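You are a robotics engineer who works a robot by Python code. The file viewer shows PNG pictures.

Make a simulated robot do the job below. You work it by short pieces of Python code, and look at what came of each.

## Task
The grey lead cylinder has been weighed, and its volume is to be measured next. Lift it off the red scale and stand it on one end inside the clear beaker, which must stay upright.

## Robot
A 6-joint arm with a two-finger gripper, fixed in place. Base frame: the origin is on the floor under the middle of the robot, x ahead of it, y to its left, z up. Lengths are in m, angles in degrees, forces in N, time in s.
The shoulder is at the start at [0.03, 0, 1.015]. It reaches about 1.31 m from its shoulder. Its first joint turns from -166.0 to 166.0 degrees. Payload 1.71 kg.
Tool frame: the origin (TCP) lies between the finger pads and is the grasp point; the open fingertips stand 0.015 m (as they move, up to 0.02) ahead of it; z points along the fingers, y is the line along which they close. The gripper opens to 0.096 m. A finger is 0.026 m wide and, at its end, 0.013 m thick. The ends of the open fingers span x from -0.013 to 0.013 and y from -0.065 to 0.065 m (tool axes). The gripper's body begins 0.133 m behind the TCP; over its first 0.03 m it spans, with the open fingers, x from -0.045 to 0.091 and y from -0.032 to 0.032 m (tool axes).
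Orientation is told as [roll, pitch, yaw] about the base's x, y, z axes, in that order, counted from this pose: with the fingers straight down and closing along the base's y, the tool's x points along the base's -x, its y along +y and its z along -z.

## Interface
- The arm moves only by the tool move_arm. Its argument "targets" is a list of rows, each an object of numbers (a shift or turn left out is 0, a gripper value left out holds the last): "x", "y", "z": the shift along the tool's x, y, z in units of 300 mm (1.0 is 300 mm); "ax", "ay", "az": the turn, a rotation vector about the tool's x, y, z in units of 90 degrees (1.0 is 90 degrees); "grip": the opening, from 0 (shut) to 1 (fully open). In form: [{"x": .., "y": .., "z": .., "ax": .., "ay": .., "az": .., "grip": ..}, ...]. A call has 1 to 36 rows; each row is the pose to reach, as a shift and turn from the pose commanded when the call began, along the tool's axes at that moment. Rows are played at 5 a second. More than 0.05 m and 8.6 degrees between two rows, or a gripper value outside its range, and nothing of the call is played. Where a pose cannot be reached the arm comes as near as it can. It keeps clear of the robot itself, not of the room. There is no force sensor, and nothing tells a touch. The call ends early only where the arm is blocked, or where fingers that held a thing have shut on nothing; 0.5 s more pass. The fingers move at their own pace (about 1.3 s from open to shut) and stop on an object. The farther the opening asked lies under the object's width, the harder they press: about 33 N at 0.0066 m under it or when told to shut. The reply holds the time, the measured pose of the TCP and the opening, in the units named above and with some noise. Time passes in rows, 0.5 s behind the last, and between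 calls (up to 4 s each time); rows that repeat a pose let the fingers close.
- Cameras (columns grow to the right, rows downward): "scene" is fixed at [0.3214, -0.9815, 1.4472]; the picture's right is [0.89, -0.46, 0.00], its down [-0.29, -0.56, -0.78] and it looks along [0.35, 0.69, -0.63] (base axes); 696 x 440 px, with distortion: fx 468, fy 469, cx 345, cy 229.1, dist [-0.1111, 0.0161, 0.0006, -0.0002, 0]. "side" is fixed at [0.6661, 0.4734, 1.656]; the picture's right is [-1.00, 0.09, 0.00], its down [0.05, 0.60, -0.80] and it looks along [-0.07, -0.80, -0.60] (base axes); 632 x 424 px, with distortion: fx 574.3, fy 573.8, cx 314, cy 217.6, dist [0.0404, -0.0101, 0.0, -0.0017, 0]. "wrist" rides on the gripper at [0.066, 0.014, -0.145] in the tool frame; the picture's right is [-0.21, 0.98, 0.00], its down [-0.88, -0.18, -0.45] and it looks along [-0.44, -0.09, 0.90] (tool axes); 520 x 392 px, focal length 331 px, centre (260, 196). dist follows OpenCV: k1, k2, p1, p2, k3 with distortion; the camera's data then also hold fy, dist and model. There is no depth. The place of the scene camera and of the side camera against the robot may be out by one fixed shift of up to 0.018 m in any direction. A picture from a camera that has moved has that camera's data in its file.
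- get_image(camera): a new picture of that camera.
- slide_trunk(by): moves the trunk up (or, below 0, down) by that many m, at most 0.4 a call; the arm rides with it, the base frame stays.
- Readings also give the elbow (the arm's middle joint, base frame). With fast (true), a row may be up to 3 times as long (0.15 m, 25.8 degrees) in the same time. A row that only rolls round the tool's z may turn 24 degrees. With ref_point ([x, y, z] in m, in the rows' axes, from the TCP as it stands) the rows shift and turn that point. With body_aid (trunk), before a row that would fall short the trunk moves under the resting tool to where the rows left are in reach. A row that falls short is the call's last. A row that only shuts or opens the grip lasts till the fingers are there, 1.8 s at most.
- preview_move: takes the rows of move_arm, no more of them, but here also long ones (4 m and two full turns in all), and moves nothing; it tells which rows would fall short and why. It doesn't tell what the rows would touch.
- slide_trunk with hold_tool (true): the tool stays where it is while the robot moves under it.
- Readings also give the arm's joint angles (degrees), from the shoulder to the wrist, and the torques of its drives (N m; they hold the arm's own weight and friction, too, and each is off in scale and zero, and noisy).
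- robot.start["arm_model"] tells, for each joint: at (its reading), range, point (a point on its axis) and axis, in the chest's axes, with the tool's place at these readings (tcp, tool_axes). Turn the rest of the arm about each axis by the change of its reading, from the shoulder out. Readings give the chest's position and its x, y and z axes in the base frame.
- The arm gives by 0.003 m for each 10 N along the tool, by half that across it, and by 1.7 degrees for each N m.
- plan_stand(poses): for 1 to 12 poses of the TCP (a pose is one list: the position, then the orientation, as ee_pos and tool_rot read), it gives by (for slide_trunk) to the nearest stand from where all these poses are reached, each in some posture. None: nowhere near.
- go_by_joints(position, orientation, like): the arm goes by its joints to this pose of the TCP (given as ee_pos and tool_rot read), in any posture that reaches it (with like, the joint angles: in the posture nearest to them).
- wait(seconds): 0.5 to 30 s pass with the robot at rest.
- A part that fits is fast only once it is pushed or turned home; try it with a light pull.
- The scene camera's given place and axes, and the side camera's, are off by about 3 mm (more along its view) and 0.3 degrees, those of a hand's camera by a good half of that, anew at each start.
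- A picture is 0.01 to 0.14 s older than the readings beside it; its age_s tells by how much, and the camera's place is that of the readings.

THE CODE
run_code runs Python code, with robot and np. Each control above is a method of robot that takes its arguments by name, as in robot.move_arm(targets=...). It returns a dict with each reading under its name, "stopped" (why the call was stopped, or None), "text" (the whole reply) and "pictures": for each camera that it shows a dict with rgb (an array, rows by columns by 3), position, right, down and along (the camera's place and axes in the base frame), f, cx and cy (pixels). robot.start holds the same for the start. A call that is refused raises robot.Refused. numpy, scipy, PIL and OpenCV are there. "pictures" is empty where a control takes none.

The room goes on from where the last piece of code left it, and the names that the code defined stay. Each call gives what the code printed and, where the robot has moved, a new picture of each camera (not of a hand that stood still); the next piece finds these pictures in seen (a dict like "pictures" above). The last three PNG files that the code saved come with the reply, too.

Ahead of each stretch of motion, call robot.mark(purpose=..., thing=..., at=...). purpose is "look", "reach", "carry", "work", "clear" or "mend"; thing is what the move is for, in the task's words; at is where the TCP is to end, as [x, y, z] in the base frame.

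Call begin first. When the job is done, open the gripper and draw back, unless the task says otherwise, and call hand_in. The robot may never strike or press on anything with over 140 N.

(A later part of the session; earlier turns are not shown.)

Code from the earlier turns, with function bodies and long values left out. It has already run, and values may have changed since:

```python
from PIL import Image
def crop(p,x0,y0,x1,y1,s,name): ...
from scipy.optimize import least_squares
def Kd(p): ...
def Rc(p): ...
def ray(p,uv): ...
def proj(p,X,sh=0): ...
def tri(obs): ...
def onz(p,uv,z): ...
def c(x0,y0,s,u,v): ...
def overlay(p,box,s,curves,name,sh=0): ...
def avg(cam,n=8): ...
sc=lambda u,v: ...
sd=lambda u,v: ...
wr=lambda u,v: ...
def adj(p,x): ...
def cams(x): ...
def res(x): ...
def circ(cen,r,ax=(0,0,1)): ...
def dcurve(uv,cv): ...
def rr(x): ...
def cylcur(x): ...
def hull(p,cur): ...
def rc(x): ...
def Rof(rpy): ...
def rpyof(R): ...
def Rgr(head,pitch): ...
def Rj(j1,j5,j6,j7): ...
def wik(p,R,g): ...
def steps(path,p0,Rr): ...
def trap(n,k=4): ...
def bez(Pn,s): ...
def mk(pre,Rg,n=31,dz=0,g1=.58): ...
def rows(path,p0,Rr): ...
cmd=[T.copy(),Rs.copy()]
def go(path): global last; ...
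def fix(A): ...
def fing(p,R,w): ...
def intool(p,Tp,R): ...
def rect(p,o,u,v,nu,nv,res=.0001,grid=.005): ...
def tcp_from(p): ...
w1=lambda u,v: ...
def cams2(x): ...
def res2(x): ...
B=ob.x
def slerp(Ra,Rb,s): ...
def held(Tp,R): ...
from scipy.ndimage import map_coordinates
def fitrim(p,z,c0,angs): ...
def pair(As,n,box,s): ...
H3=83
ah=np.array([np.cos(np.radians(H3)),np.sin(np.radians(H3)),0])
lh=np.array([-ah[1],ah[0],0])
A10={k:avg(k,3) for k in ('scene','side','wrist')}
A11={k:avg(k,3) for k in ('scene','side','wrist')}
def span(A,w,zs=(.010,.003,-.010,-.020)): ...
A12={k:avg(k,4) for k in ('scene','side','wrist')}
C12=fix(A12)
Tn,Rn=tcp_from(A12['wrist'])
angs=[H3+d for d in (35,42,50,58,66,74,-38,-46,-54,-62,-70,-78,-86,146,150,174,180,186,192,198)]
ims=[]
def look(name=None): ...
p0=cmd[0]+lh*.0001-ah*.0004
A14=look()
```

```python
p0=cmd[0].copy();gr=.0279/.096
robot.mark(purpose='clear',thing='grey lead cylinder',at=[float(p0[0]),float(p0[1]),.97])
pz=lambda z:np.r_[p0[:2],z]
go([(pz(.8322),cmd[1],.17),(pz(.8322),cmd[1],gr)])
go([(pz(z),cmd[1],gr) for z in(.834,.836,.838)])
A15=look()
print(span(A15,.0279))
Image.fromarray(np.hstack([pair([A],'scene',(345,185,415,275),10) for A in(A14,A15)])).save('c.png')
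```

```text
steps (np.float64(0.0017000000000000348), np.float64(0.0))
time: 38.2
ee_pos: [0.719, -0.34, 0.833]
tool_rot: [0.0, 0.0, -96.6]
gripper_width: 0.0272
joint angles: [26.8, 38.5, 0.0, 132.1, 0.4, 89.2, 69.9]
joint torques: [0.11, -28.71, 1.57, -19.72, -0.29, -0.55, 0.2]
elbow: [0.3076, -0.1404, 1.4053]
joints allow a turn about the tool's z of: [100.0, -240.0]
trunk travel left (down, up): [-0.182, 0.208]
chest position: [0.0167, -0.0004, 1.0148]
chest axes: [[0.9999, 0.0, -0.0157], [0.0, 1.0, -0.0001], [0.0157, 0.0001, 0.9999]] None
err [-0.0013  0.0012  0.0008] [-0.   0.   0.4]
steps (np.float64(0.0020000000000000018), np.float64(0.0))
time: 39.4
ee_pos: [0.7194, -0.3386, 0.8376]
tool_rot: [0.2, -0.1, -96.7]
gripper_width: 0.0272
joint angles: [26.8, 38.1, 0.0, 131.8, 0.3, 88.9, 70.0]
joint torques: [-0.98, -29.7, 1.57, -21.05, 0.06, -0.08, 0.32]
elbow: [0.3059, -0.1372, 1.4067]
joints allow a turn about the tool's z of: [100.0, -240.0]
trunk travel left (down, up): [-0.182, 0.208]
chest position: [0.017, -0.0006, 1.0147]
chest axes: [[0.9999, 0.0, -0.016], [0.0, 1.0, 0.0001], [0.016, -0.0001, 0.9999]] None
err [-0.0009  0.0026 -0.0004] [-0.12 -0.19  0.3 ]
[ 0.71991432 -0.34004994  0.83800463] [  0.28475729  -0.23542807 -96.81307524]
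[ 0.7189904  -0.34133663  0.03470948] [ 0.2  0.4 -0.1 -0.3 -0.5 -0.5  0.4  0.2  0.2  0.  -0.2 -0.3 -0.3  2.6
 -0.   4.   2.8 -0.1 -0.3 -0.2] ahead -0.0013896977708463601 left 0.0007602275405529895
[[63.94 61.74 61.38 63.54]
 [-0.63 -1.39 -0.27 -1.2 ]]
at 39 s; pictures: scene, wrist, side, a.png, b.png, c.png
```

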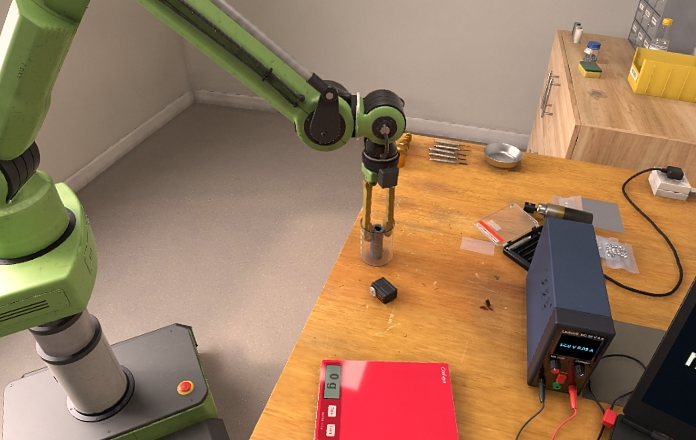

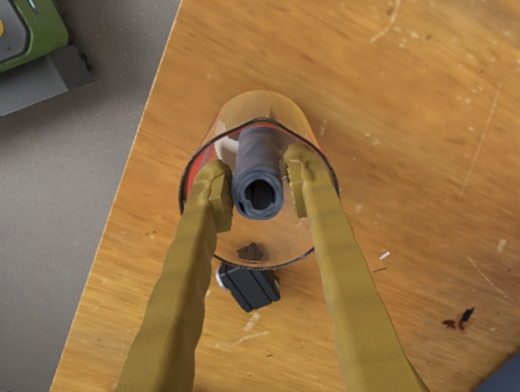

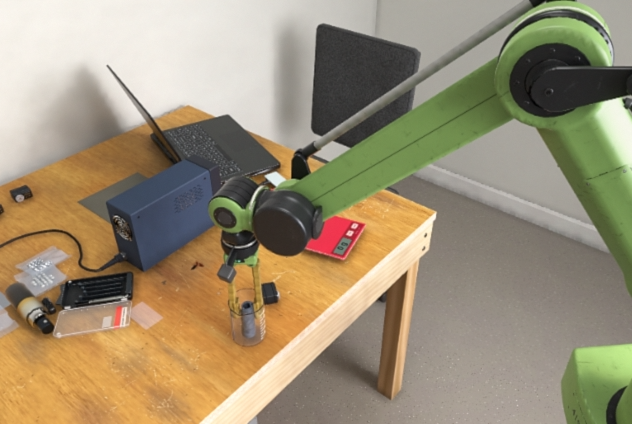

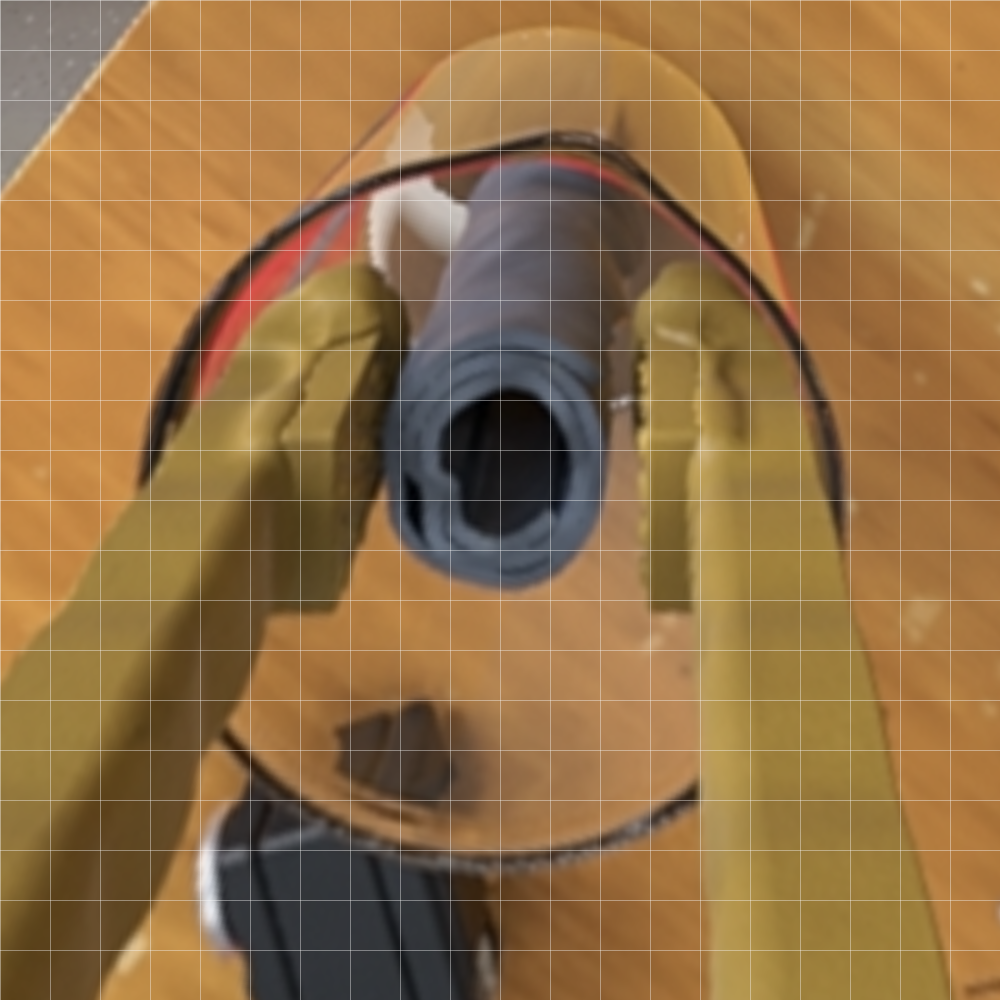

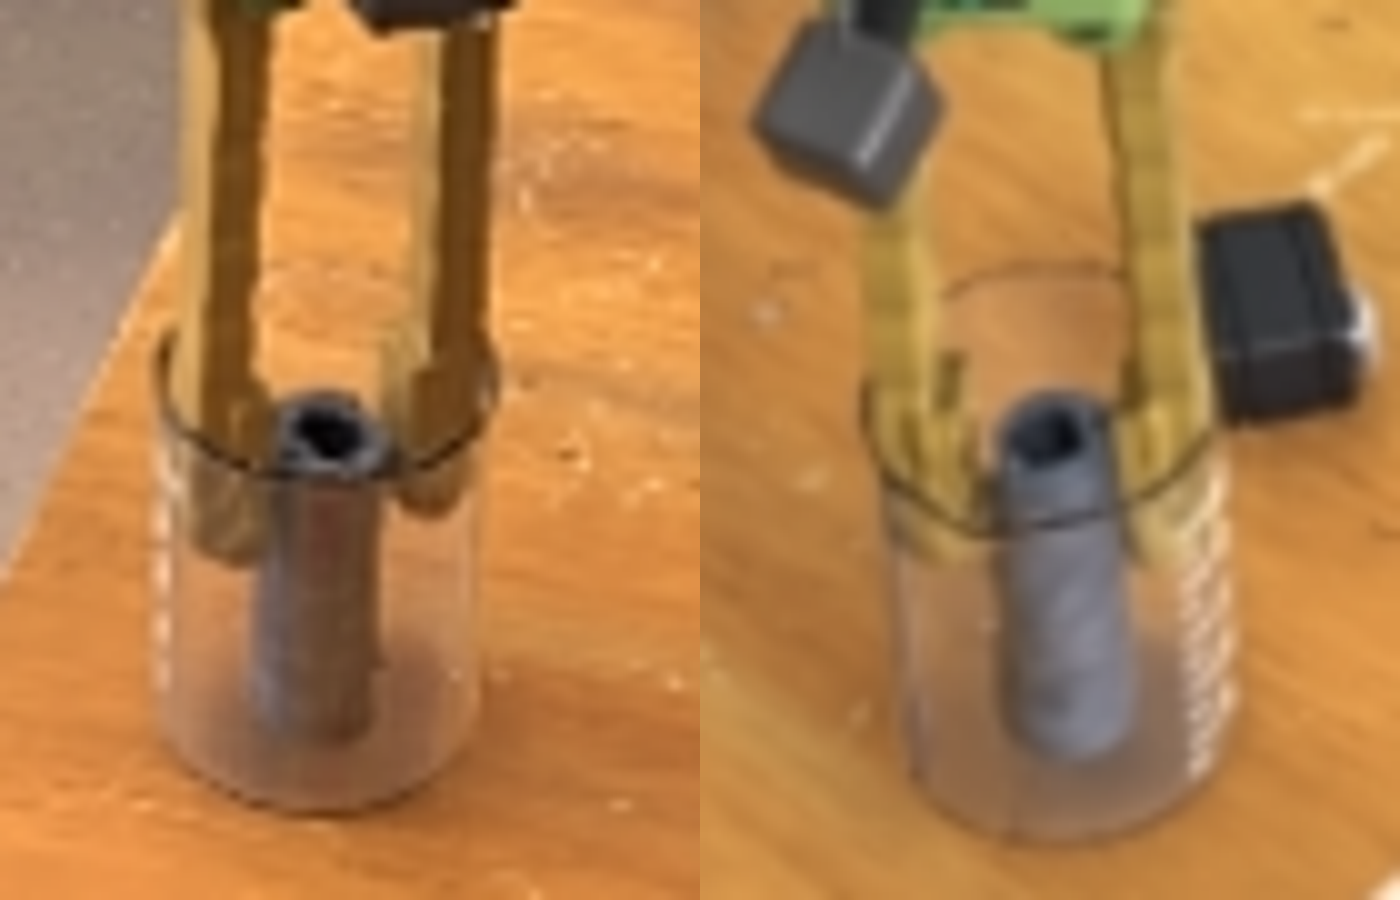

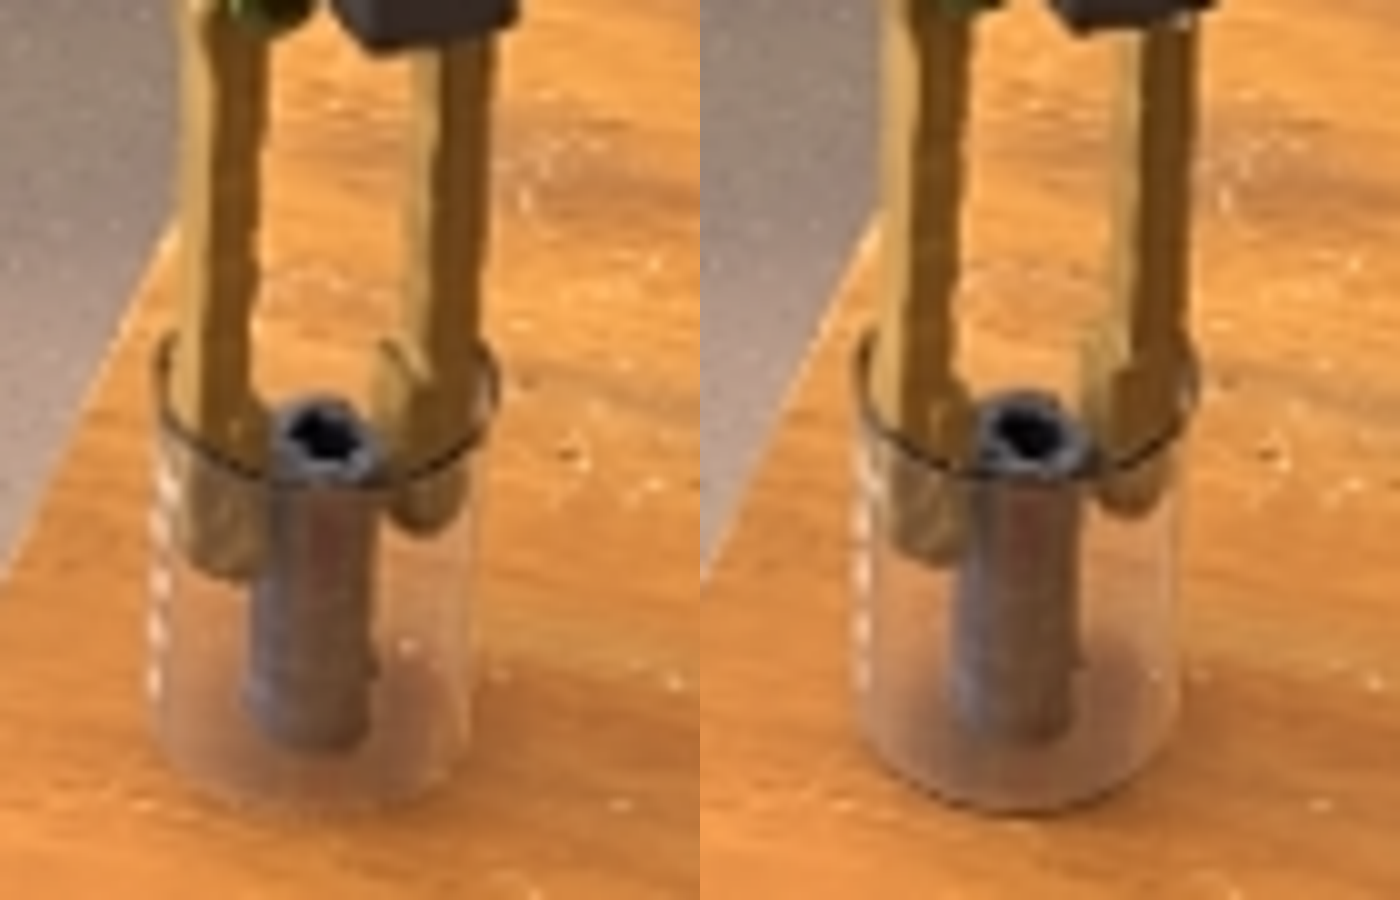

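```python
A16=look()
Image.fromarray(np.hstack([pair([A],'scene',(345,185,415,275),10) for A in(A15,A16)])).save('b.png')
Image.fromarray(np.vstack([pair([A],'wrist',(170,110,350,280),4) for A in(A14,A16)])).save('a.png')
def shift(Aa,Ab,box):
    x0,y0,x1,y1=box
    a_=Aa['wrist']['rgb'].astype('f4').mean(2);b_=Ab['wrist']['rgb'].astype('f4').mean(2)
    V,U=np.mgrid[y0:y1,x0:x1];t=a_[y0:y1,x0:x1];t=(t-t.mean())/t.std()
    def f(d):
        s=map_coordinates(b_,[V+d[1],U+d[0]],order=3).astype(float);return ((s-s.mean())/s.std()-t).ravel()
    return least_squares(f,[.1,.1],diff_step=.05).x
for n,A in(('A11',A11),('A12',A12),('A14',A14),('A15',A15),('A16',A16)):
    l=shift(A10,A,(200,180,224,215));r_=shift(A10,A,(292,165,316,200));print(n,np.round(l,2),np.round(r_,2),'mm',round((r_[0]-l[0])*.15/331*1000*1.13,2))
```

```text
[ 0.71991432 -0.34004994  0.83800463] [  0.28475729  -0.23542807 -96.81307524]
[ 0.7189908  -0.3413423   0.03470013] [ 0.3  0.4 -0.1 -0.2 -0.5 -0.5  0.4  0.2  0.2  0.  -0.3 -0.3 -0.3  2.6
 -0.   3.9  2.8 -0.1 -0.3 -0.2] ahead -0.0013952721808612207 left 0.0007591323685634916
A11 [-0.89  0.32] [ 0.91 -0.23] mm 0.92
A12 [0.06 0.02] [-0.08 -0.01] mm -0.08
A14 [0.09 0.06] [-0.01  0.22] mm -0.05
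A15 [-0.73  0.29] [0.81 0.22] mm 0.79
A16 [-0.73  0.29] [0.82 0.22] mm 0.79
at 39 s; pictures: b.png, a.png
```

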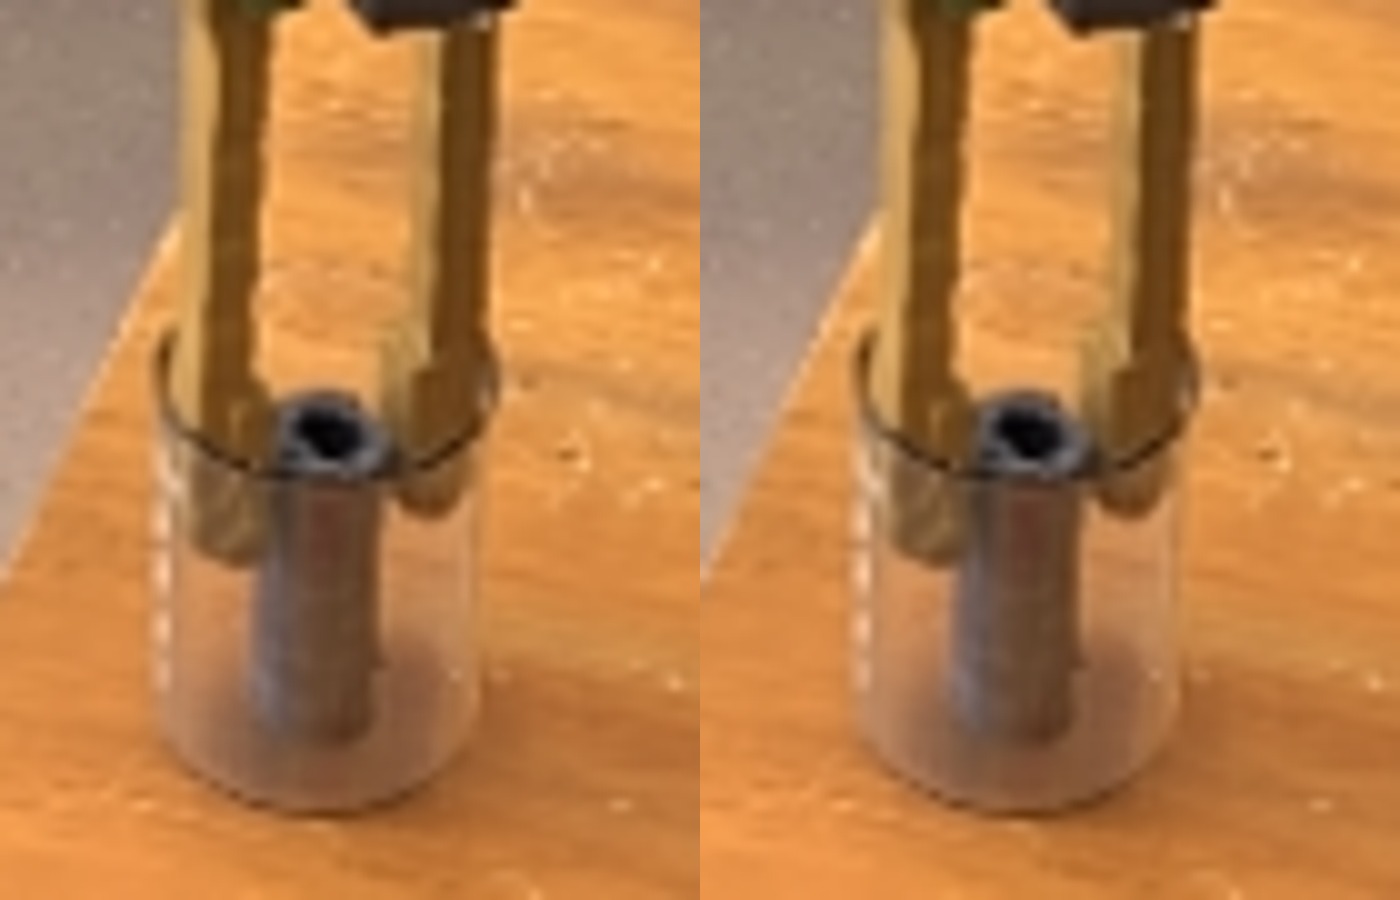

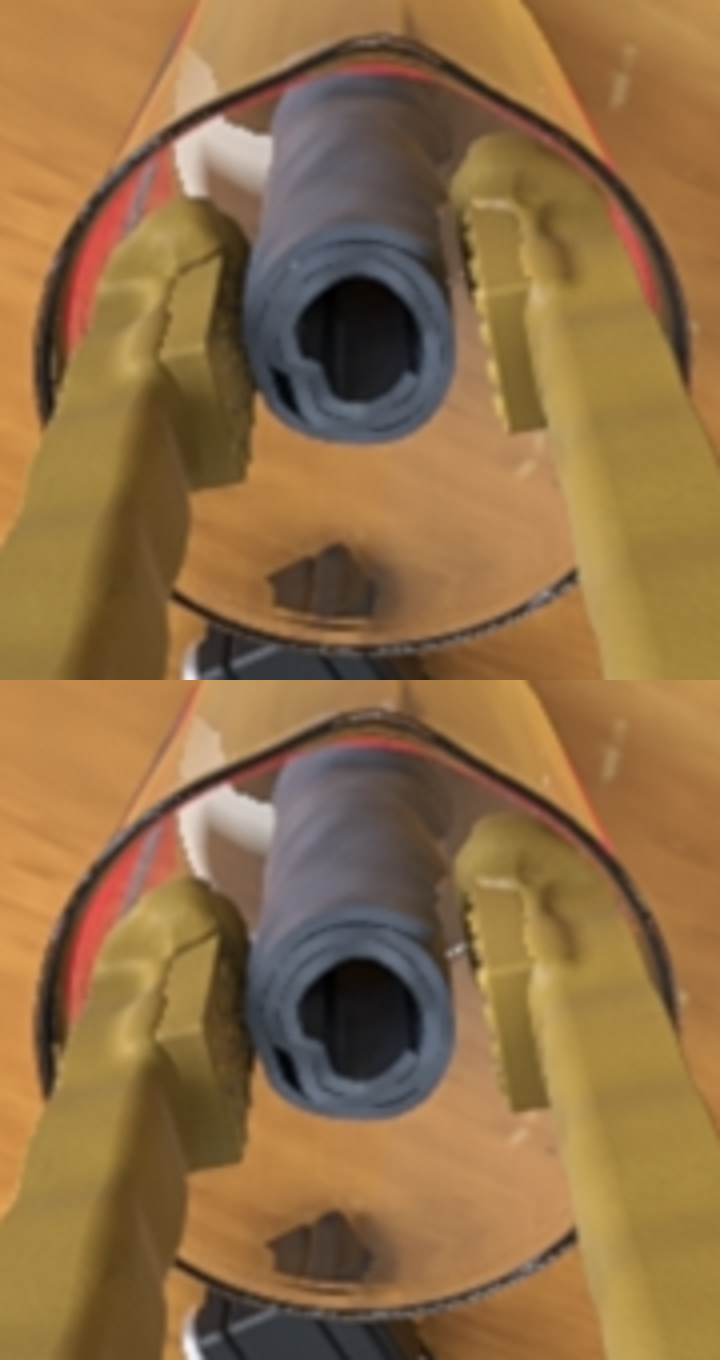

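```python
gr=.0273/.096
robot.mark(purpose='mend',thing='clear beaker',at=[float(p0[0]),float(p0[1]),.835])
go([(pz(.8362),cmd[1],.0279/.096),(pz(.8348),cmd[1],.0279/.096),(pz(.8348),cmd[1],.0238/.096)])
go([(pz(.8348),cmd[1],gr)])
A17=look()
def fo(A):
    l=shift(A10,A,(200,180,224,215));r_=shift(A10,A,(292,165,316,200));print('finger mm',round((r_[0]-l[0])*.15/331*1000*1.13,2))
fo(A17)
Image.fromarray(np.hstack([pair([A],'scene',(345,185,415,275),10) for A in(A14,A17)])).save('c.png')
```

```text
steps (np.float64(0.0017999999999999128), np.float64(0.0))
time: 40.5
ee_pos: [0.72, -0.3396, 0.8366]
tool_rot: [0.1, -0.2, -96.7]
gripper_width: 0.0272
joint angles: [26.8, 38.2, 0.0, 131.9, 0.3, 89.0, 70.0]
joint torques: [-0.42, -28.15, 0.45, -17.45, -0.34, 0.4, 0.22]
elbow: [0.3027, -0.1412, 1.4115]
joints allow a turn about the tool's z of: [100.0, -240.0]
trunk travel left (down, up): [-0.182, 0.208]
chest position: [0.0168, -0.0005, 1.0148]
chest axes: [[0.9999, 0.0, -0.0158], [0.0, 1.0, 0.0], [0.0158, 0.0, 0.9999]] None
err [-0.0003  0.0016  0.0018] [-0.21 -0.08  0.3 ]
steps (np.float64(0.0), np.float64(0.0))
time: 41.7
ee_pos: [0.7198, -0.3402, 0.8353]
tool_rot: [0.0, 0.3, -96.8]
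gripper_width: 0.0272
joint angles: [26.9, 38.4, 0.0, 131.8, 0.7, 89.3, 69.8]
joint torques: [0.19, -29.38, 1.04, -17.62, -0.3, 0.12, 0.12]
elbow: [0.3043, -0.1384, 1.4054]
joints allow a turn about the tool's z of: [100.0, -240.0]
trunk travel left (down, up): [-0.182, 0.208]
chest position: [0.0169, -0.0005, 1.0147]
chest axes: [[0.9999, 0.0, -0.0159], [0.0, 1.0, 0.0], [0.0159, 0.0, 0.9999]] None
err [-0.0005  0.001   0.0005] [ 0.3  -0.04  0.2 ]
[ 0.72033689 -0.33996098  0.83594992] [  0.12113238   0.19239165 -96.71788066]
[ 0.72026896 -0.3403162   0.03421994] [ 0.1  0.1 -0.1 -0.3 -0.3 -0.3  0.4  0.4  0.2 -0.  -0.1 -0.2 -0.3  0.3
  0.4  4.7 -0.  -0.1 -0.1 -0.3] ahead -0.00036085673717294714 left 2.413266191104906e-05
finger mm 0.72
at 42 s; pictures: scene, wrist, side, a.png, b.png, c.png
```

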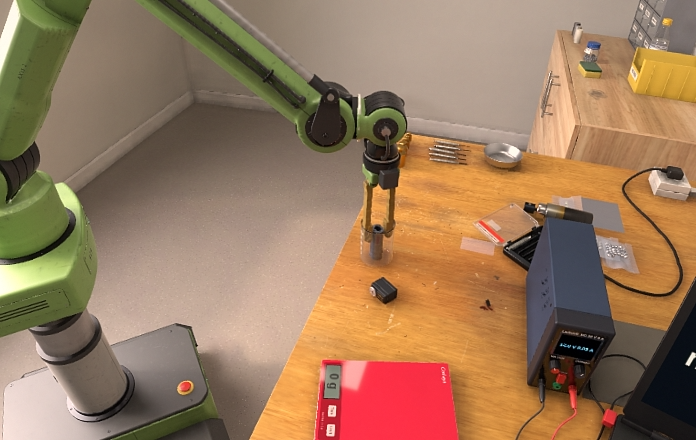

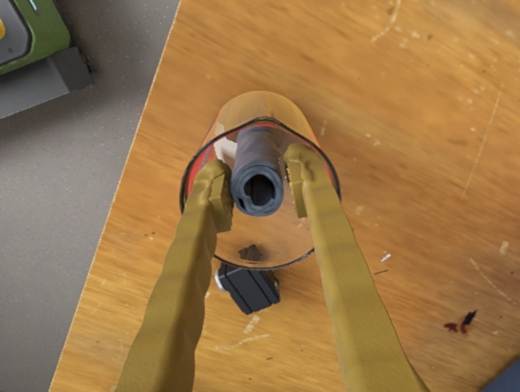

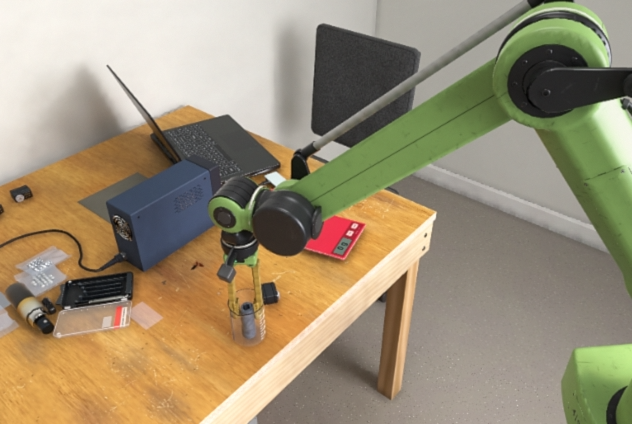

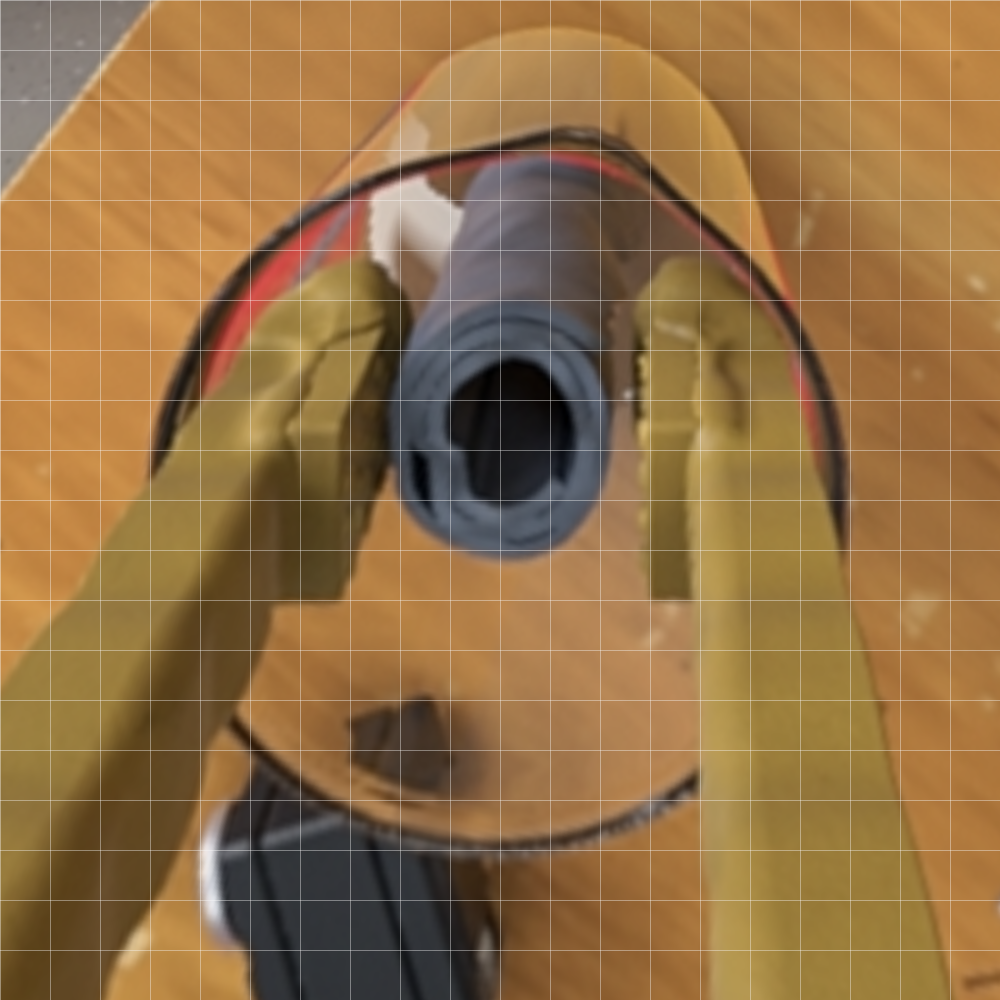

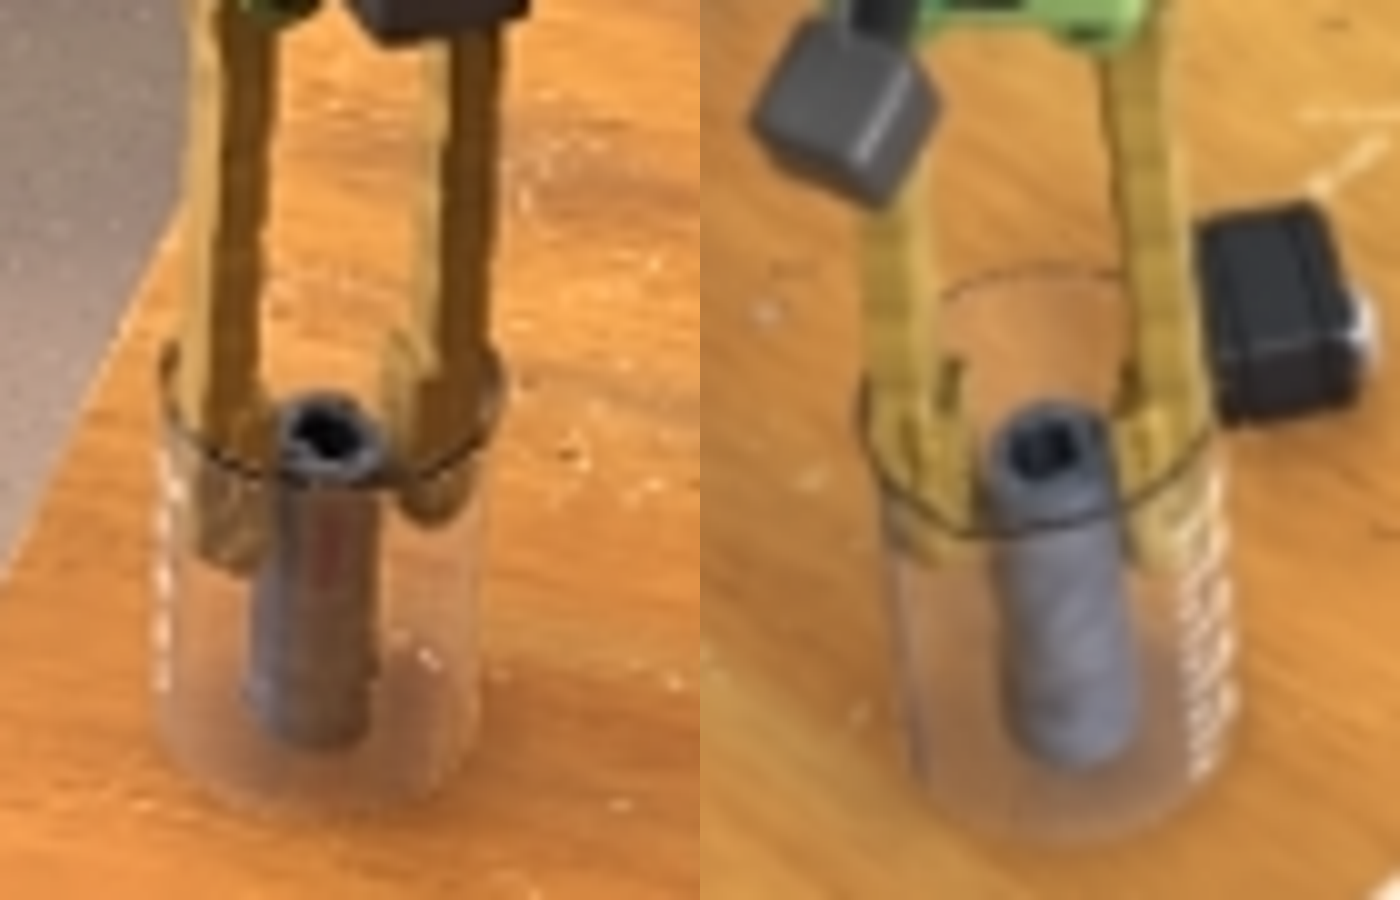

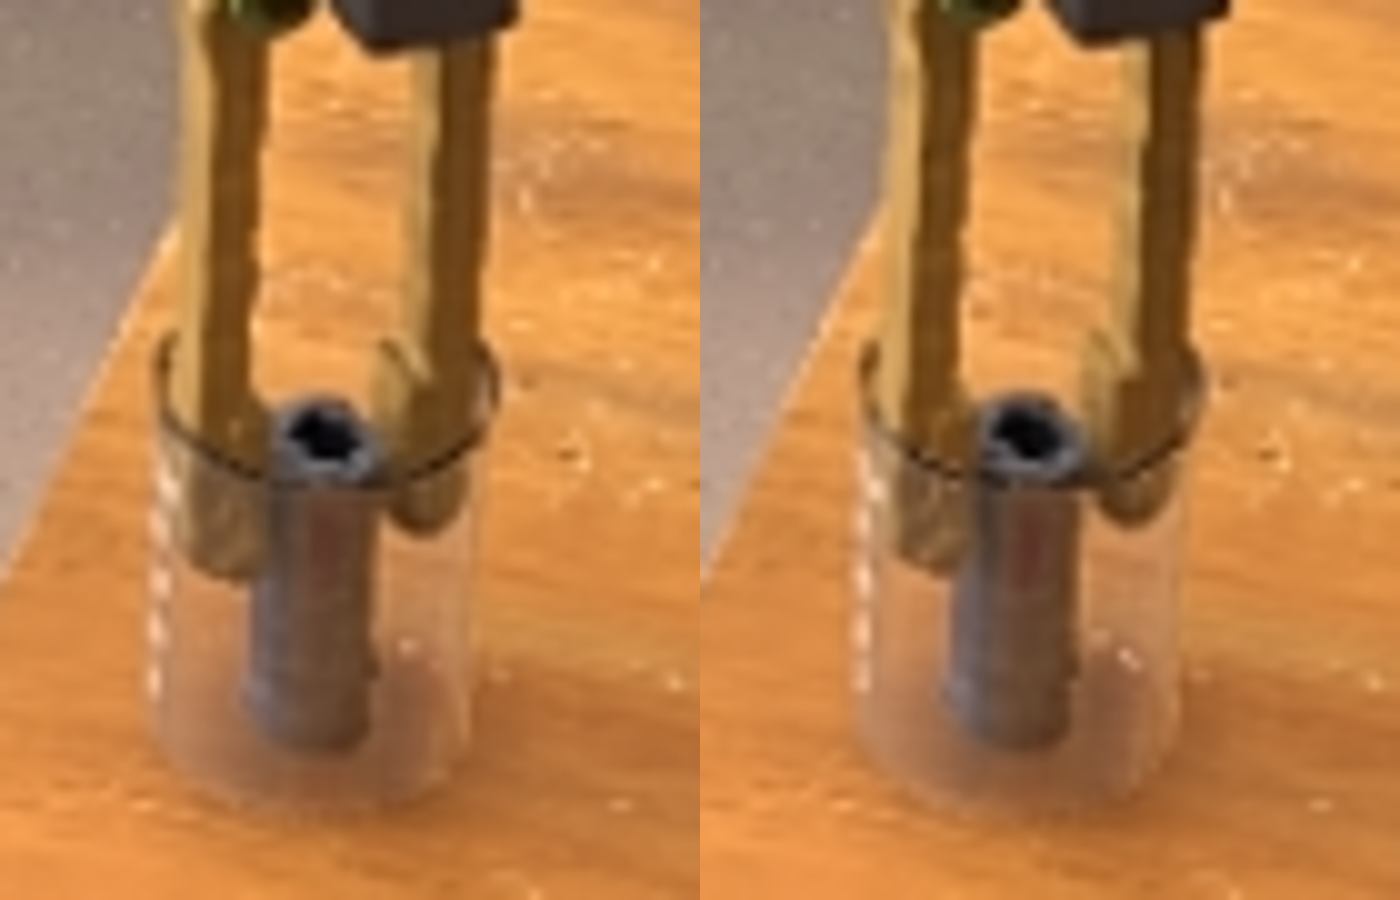

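```python
robot.mark(purpose='clear',thing='grey lead cylinder',at=[float(p0[0]),float(p0[1]),.97])
go([(pz(z),cmd[1],gr) for z in(.8365,.838,.840,.842)])
A18=look();fo(A18)
Image.fromarray(np.hstack([pair([A],'scene',(345,185,415,275),10) for A in(A17,A18)])).save('c.png')
```

```text
steps (np.float64(0.0020000000000000018), np.float64(0.0))
time: 42.8
ee_pos: [0.7205, -0.3401, 0.841]
tool_rot: [0.1, 0.2, -96.8]
gripper_width: 0.0272
joint angles: [26.9, 38.0, 0.0, 131.3, 0.7, 89.2, 69.9]
joint torques: [-1.09, -29.64, 1.76, -20.21, 0.08, -0.02, 0.26]
elbow: [0.3, -0.1379, 1.4075]
joints allow a turn about the tool's z of: [100.0, -240.0]
trunk travel left (down, up): [-0.182, 0.208]
chest position: [0.017, -0.0006, 1.0147]
chest axes: [[0.9999, 0.0, -0.016], [0.0, 1.0, 0.0001], [0.016, -0.0001, 0.9999]] None
err [ 0.0002  0.0011 -0.001 ] [ 0.19 -0.12  0.2 ]
[ 0.7189351  -0.34021149  0.84088496] [  0.13354103   0.24667036 -96.76229013]
[ 0.71863624 -0.34095595  0.03411069] [ 0.2  0.2 -0.1 -0.3 -0.3 -0.5  0.5  0.3  0.2 -0.  -0.2 -0.2 -0.4  0.2
  0.3  2.1  2.2 -0.3 -0.3 -0.5] ahead -0.0007753279771349146 left 0.0002059061576792389
finger mm 0.77
at 43 s; pictures: scene, wrist, side, a.png, b.png, c.png
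```

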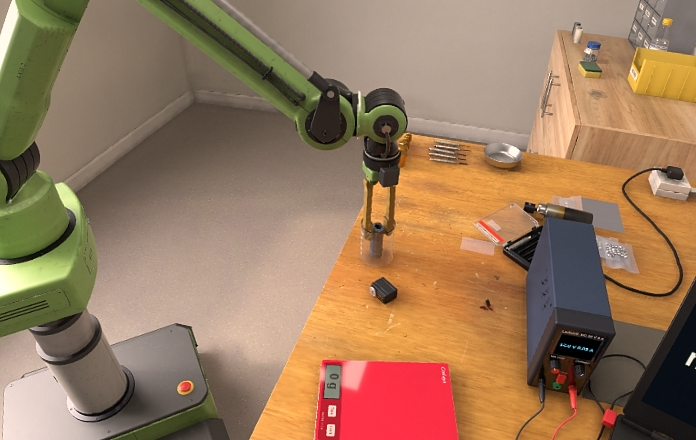

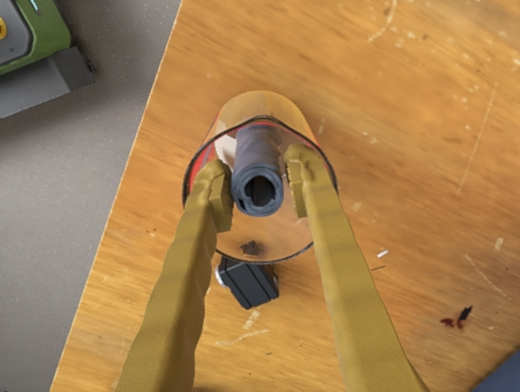

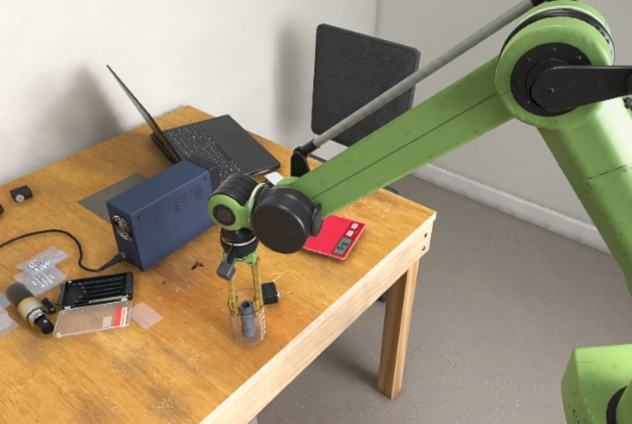

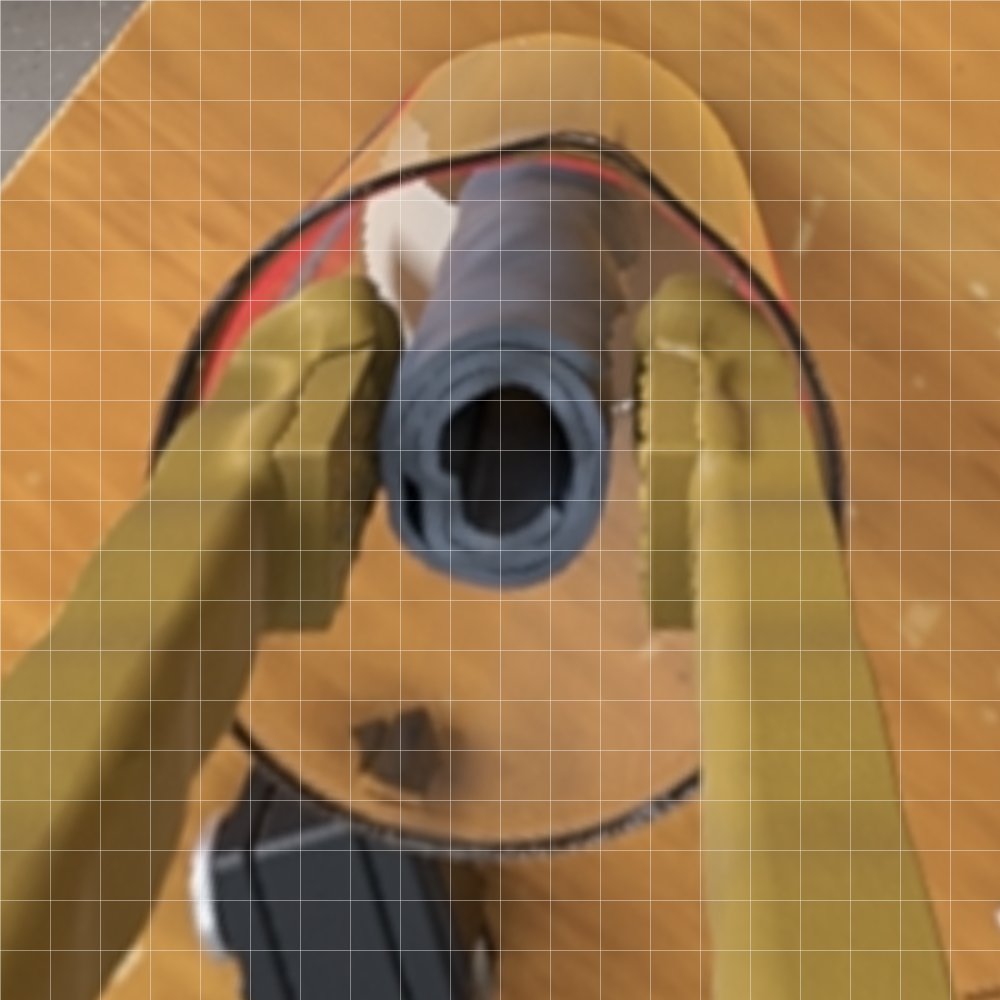

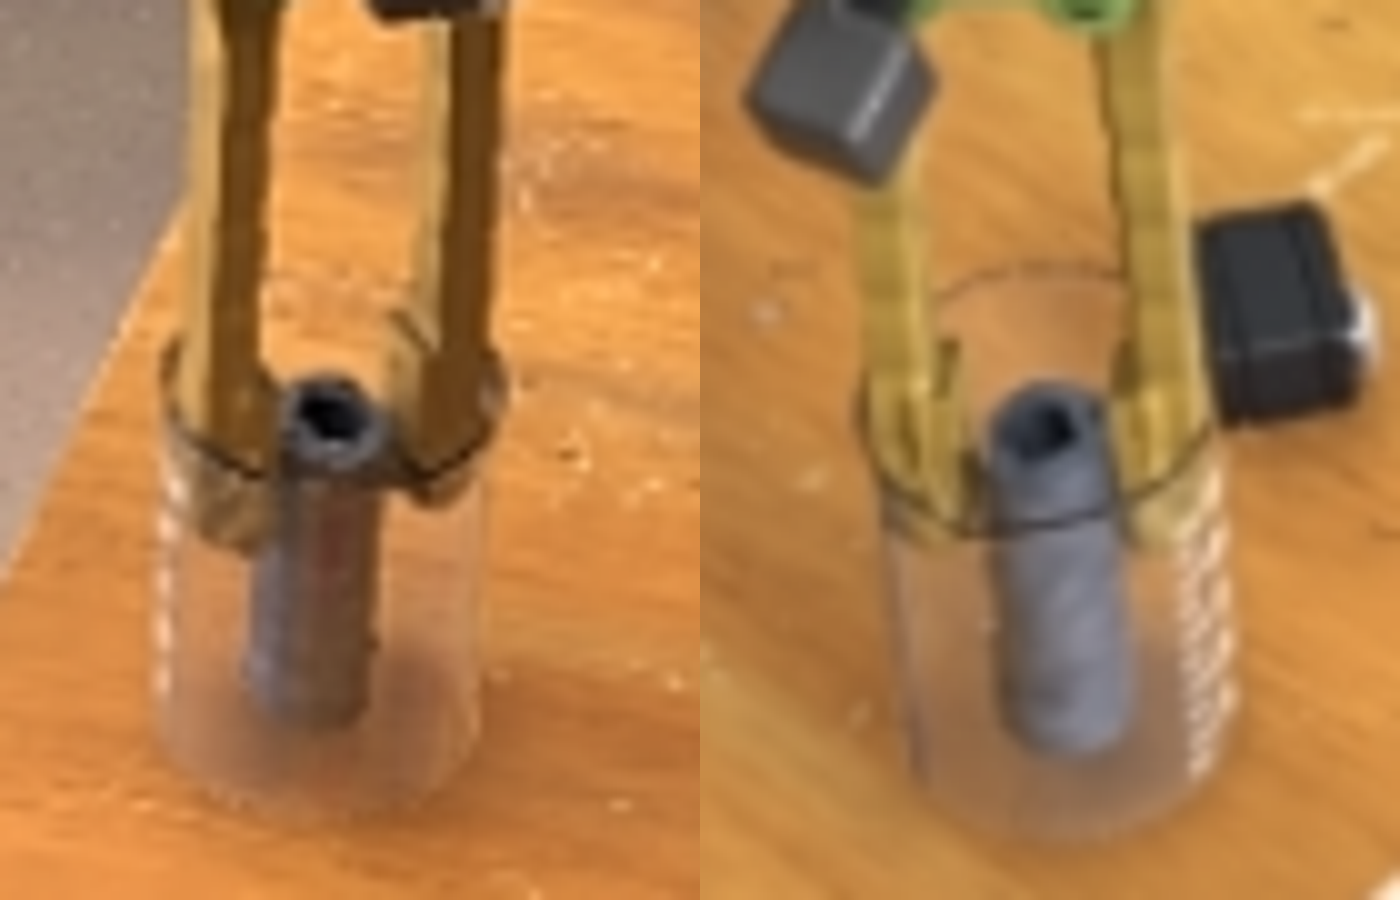

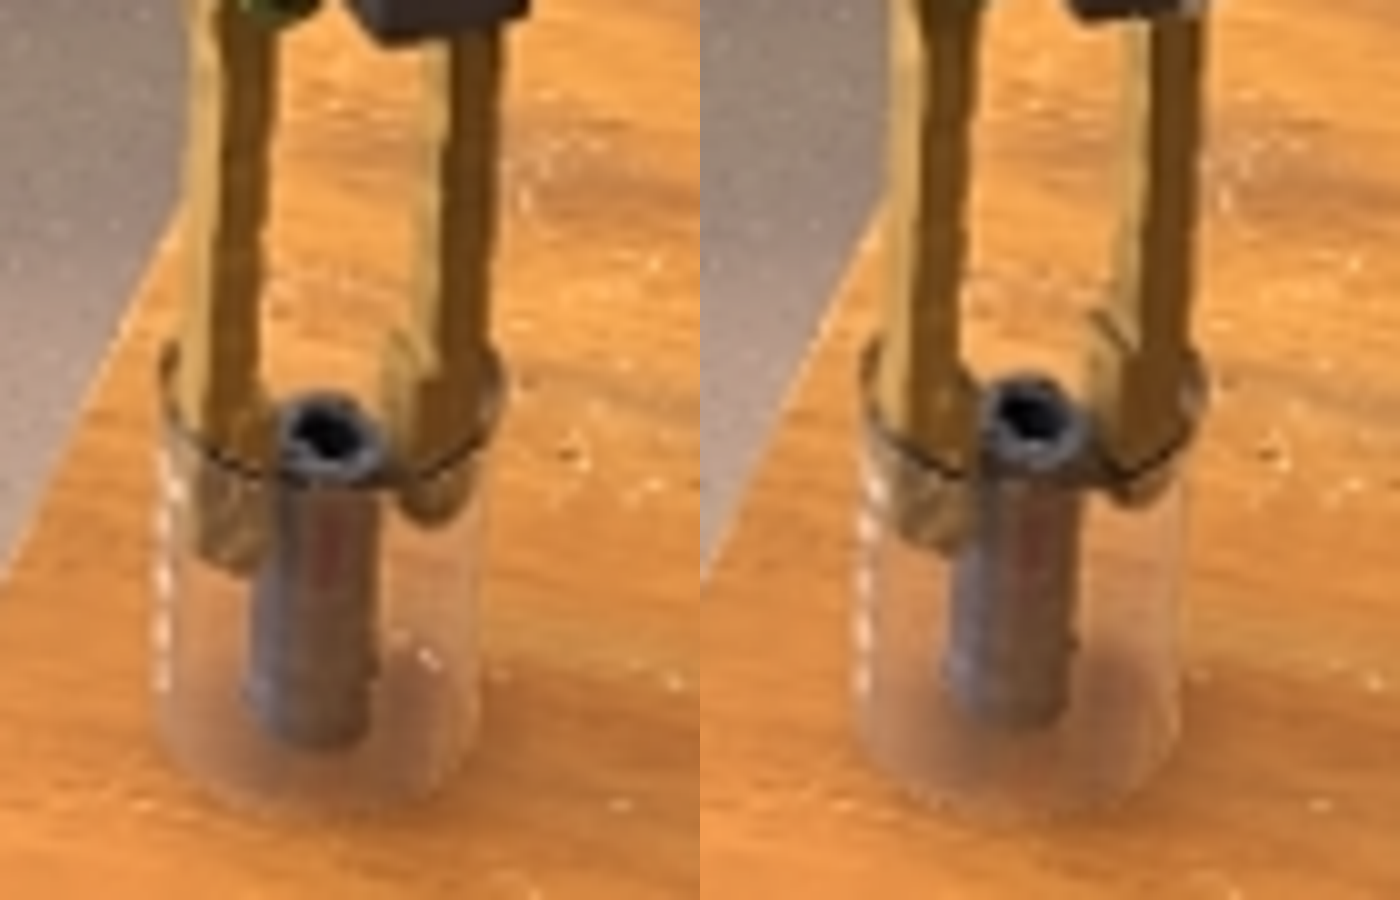

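```python
robot.mark(purpose='mend',thing='grey lead cylinder',at=[float(p0[0]),float(p0[1]),.8385])
go([(pz(.840),cmd[1],.0238/.096),(pz(.8385),cmd[1],.0238/.096)])
gr=.0276/.096
go([(pz(.8385),cmd[1],gr)])
A19=look();fo(A19)
Image.fromarray(np.hstack([pair([A],'scene',(350,195,405,275),9) for A in(A17,A18,A19)])).save('c.png')
```

```text
steps (np.float64(0.0020000000000000018), np.float64(0.0))
time: 43.5
ee_pos: [0.7189, -0.3403, 0.8366]
tool_rot: [0.2, 0.2, -96.7]
gripper_width: 0.0272
joint angles: [26.9, 38.2, 0.0, 131.7, 0.6, 89.0, 69.9]
joint torques: [-0.15, -29.2, 1.34, -20.97, 0.17, -0.21, 0.12]
elbow: [0.3041, -0.1382, 1.4062]
joints allow a turn about the tool's z of: [100.0, -240.0]
trunk travel left (down, up): [-0.182, 0.208]
chest position: [0.0169, -0.0006, 1.0147]
chest axes: [[0.9999, 0.0, -0.0158], [0.0, 1.0, 0.0001], [0.0158, -0.0001, 0.9999]] None
err [-0.0014  0.0009 -0.0019] [ 0.17 -0.22  0.3 ]
steps (np.float64(0.0), np.float64(0.0))
time: 44.5
ee_pos: [0.7194, -0.3405, 0.8371]
tool_rot: [0.1, 0.1, -96.7]
gripper_width: 0.0272
joint angles: [26.8, 38.2, 0.0, 131.6, 0.5, 89.1, 69.9]
joint torques: [-1.06, -29.61, 1.23, -19.46, 0.0, 0.06, 0.24]
elbow: [0.3066, -0.1371, 1.4057]
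joints allow a turn about the tool's z of: [100.0, -240.0]
trunk travel left (down, up): [-0.182, 0.208]
chest position: [0.0168, -0.0005, 1.0148]
chest axes: [[0.9999, 0.0, -0.0158], [0.0, 1.0, 0.0001], [0.0158, -0.0001, 0.9999]] None
err [-0.0009  0.0007 -0.0014] [ 0.09 -0.11  0.3 ]
[ 0.72029478 -0.33945241  0.83867181] [ 1.71246535e-01 -1.12857613e-02 -9.68143814e+01]
[ 0.71993847 -0.34063025  0.03432609] [ 0.2  0.2 -0.  -0.3 -0.4 -0.5  0.5  0.3  0.2 -0.1 -0.1 -0.2 -0.3  0.2
  0.2  2.4  4.4 -0.2 -0.3 -0.4] ahead -0.0012124785207052213 left 0.000210110513354233
finger mm 0.63
at 45 s; pictures: scene, wrist, side, a.png, b.png, c.png
```

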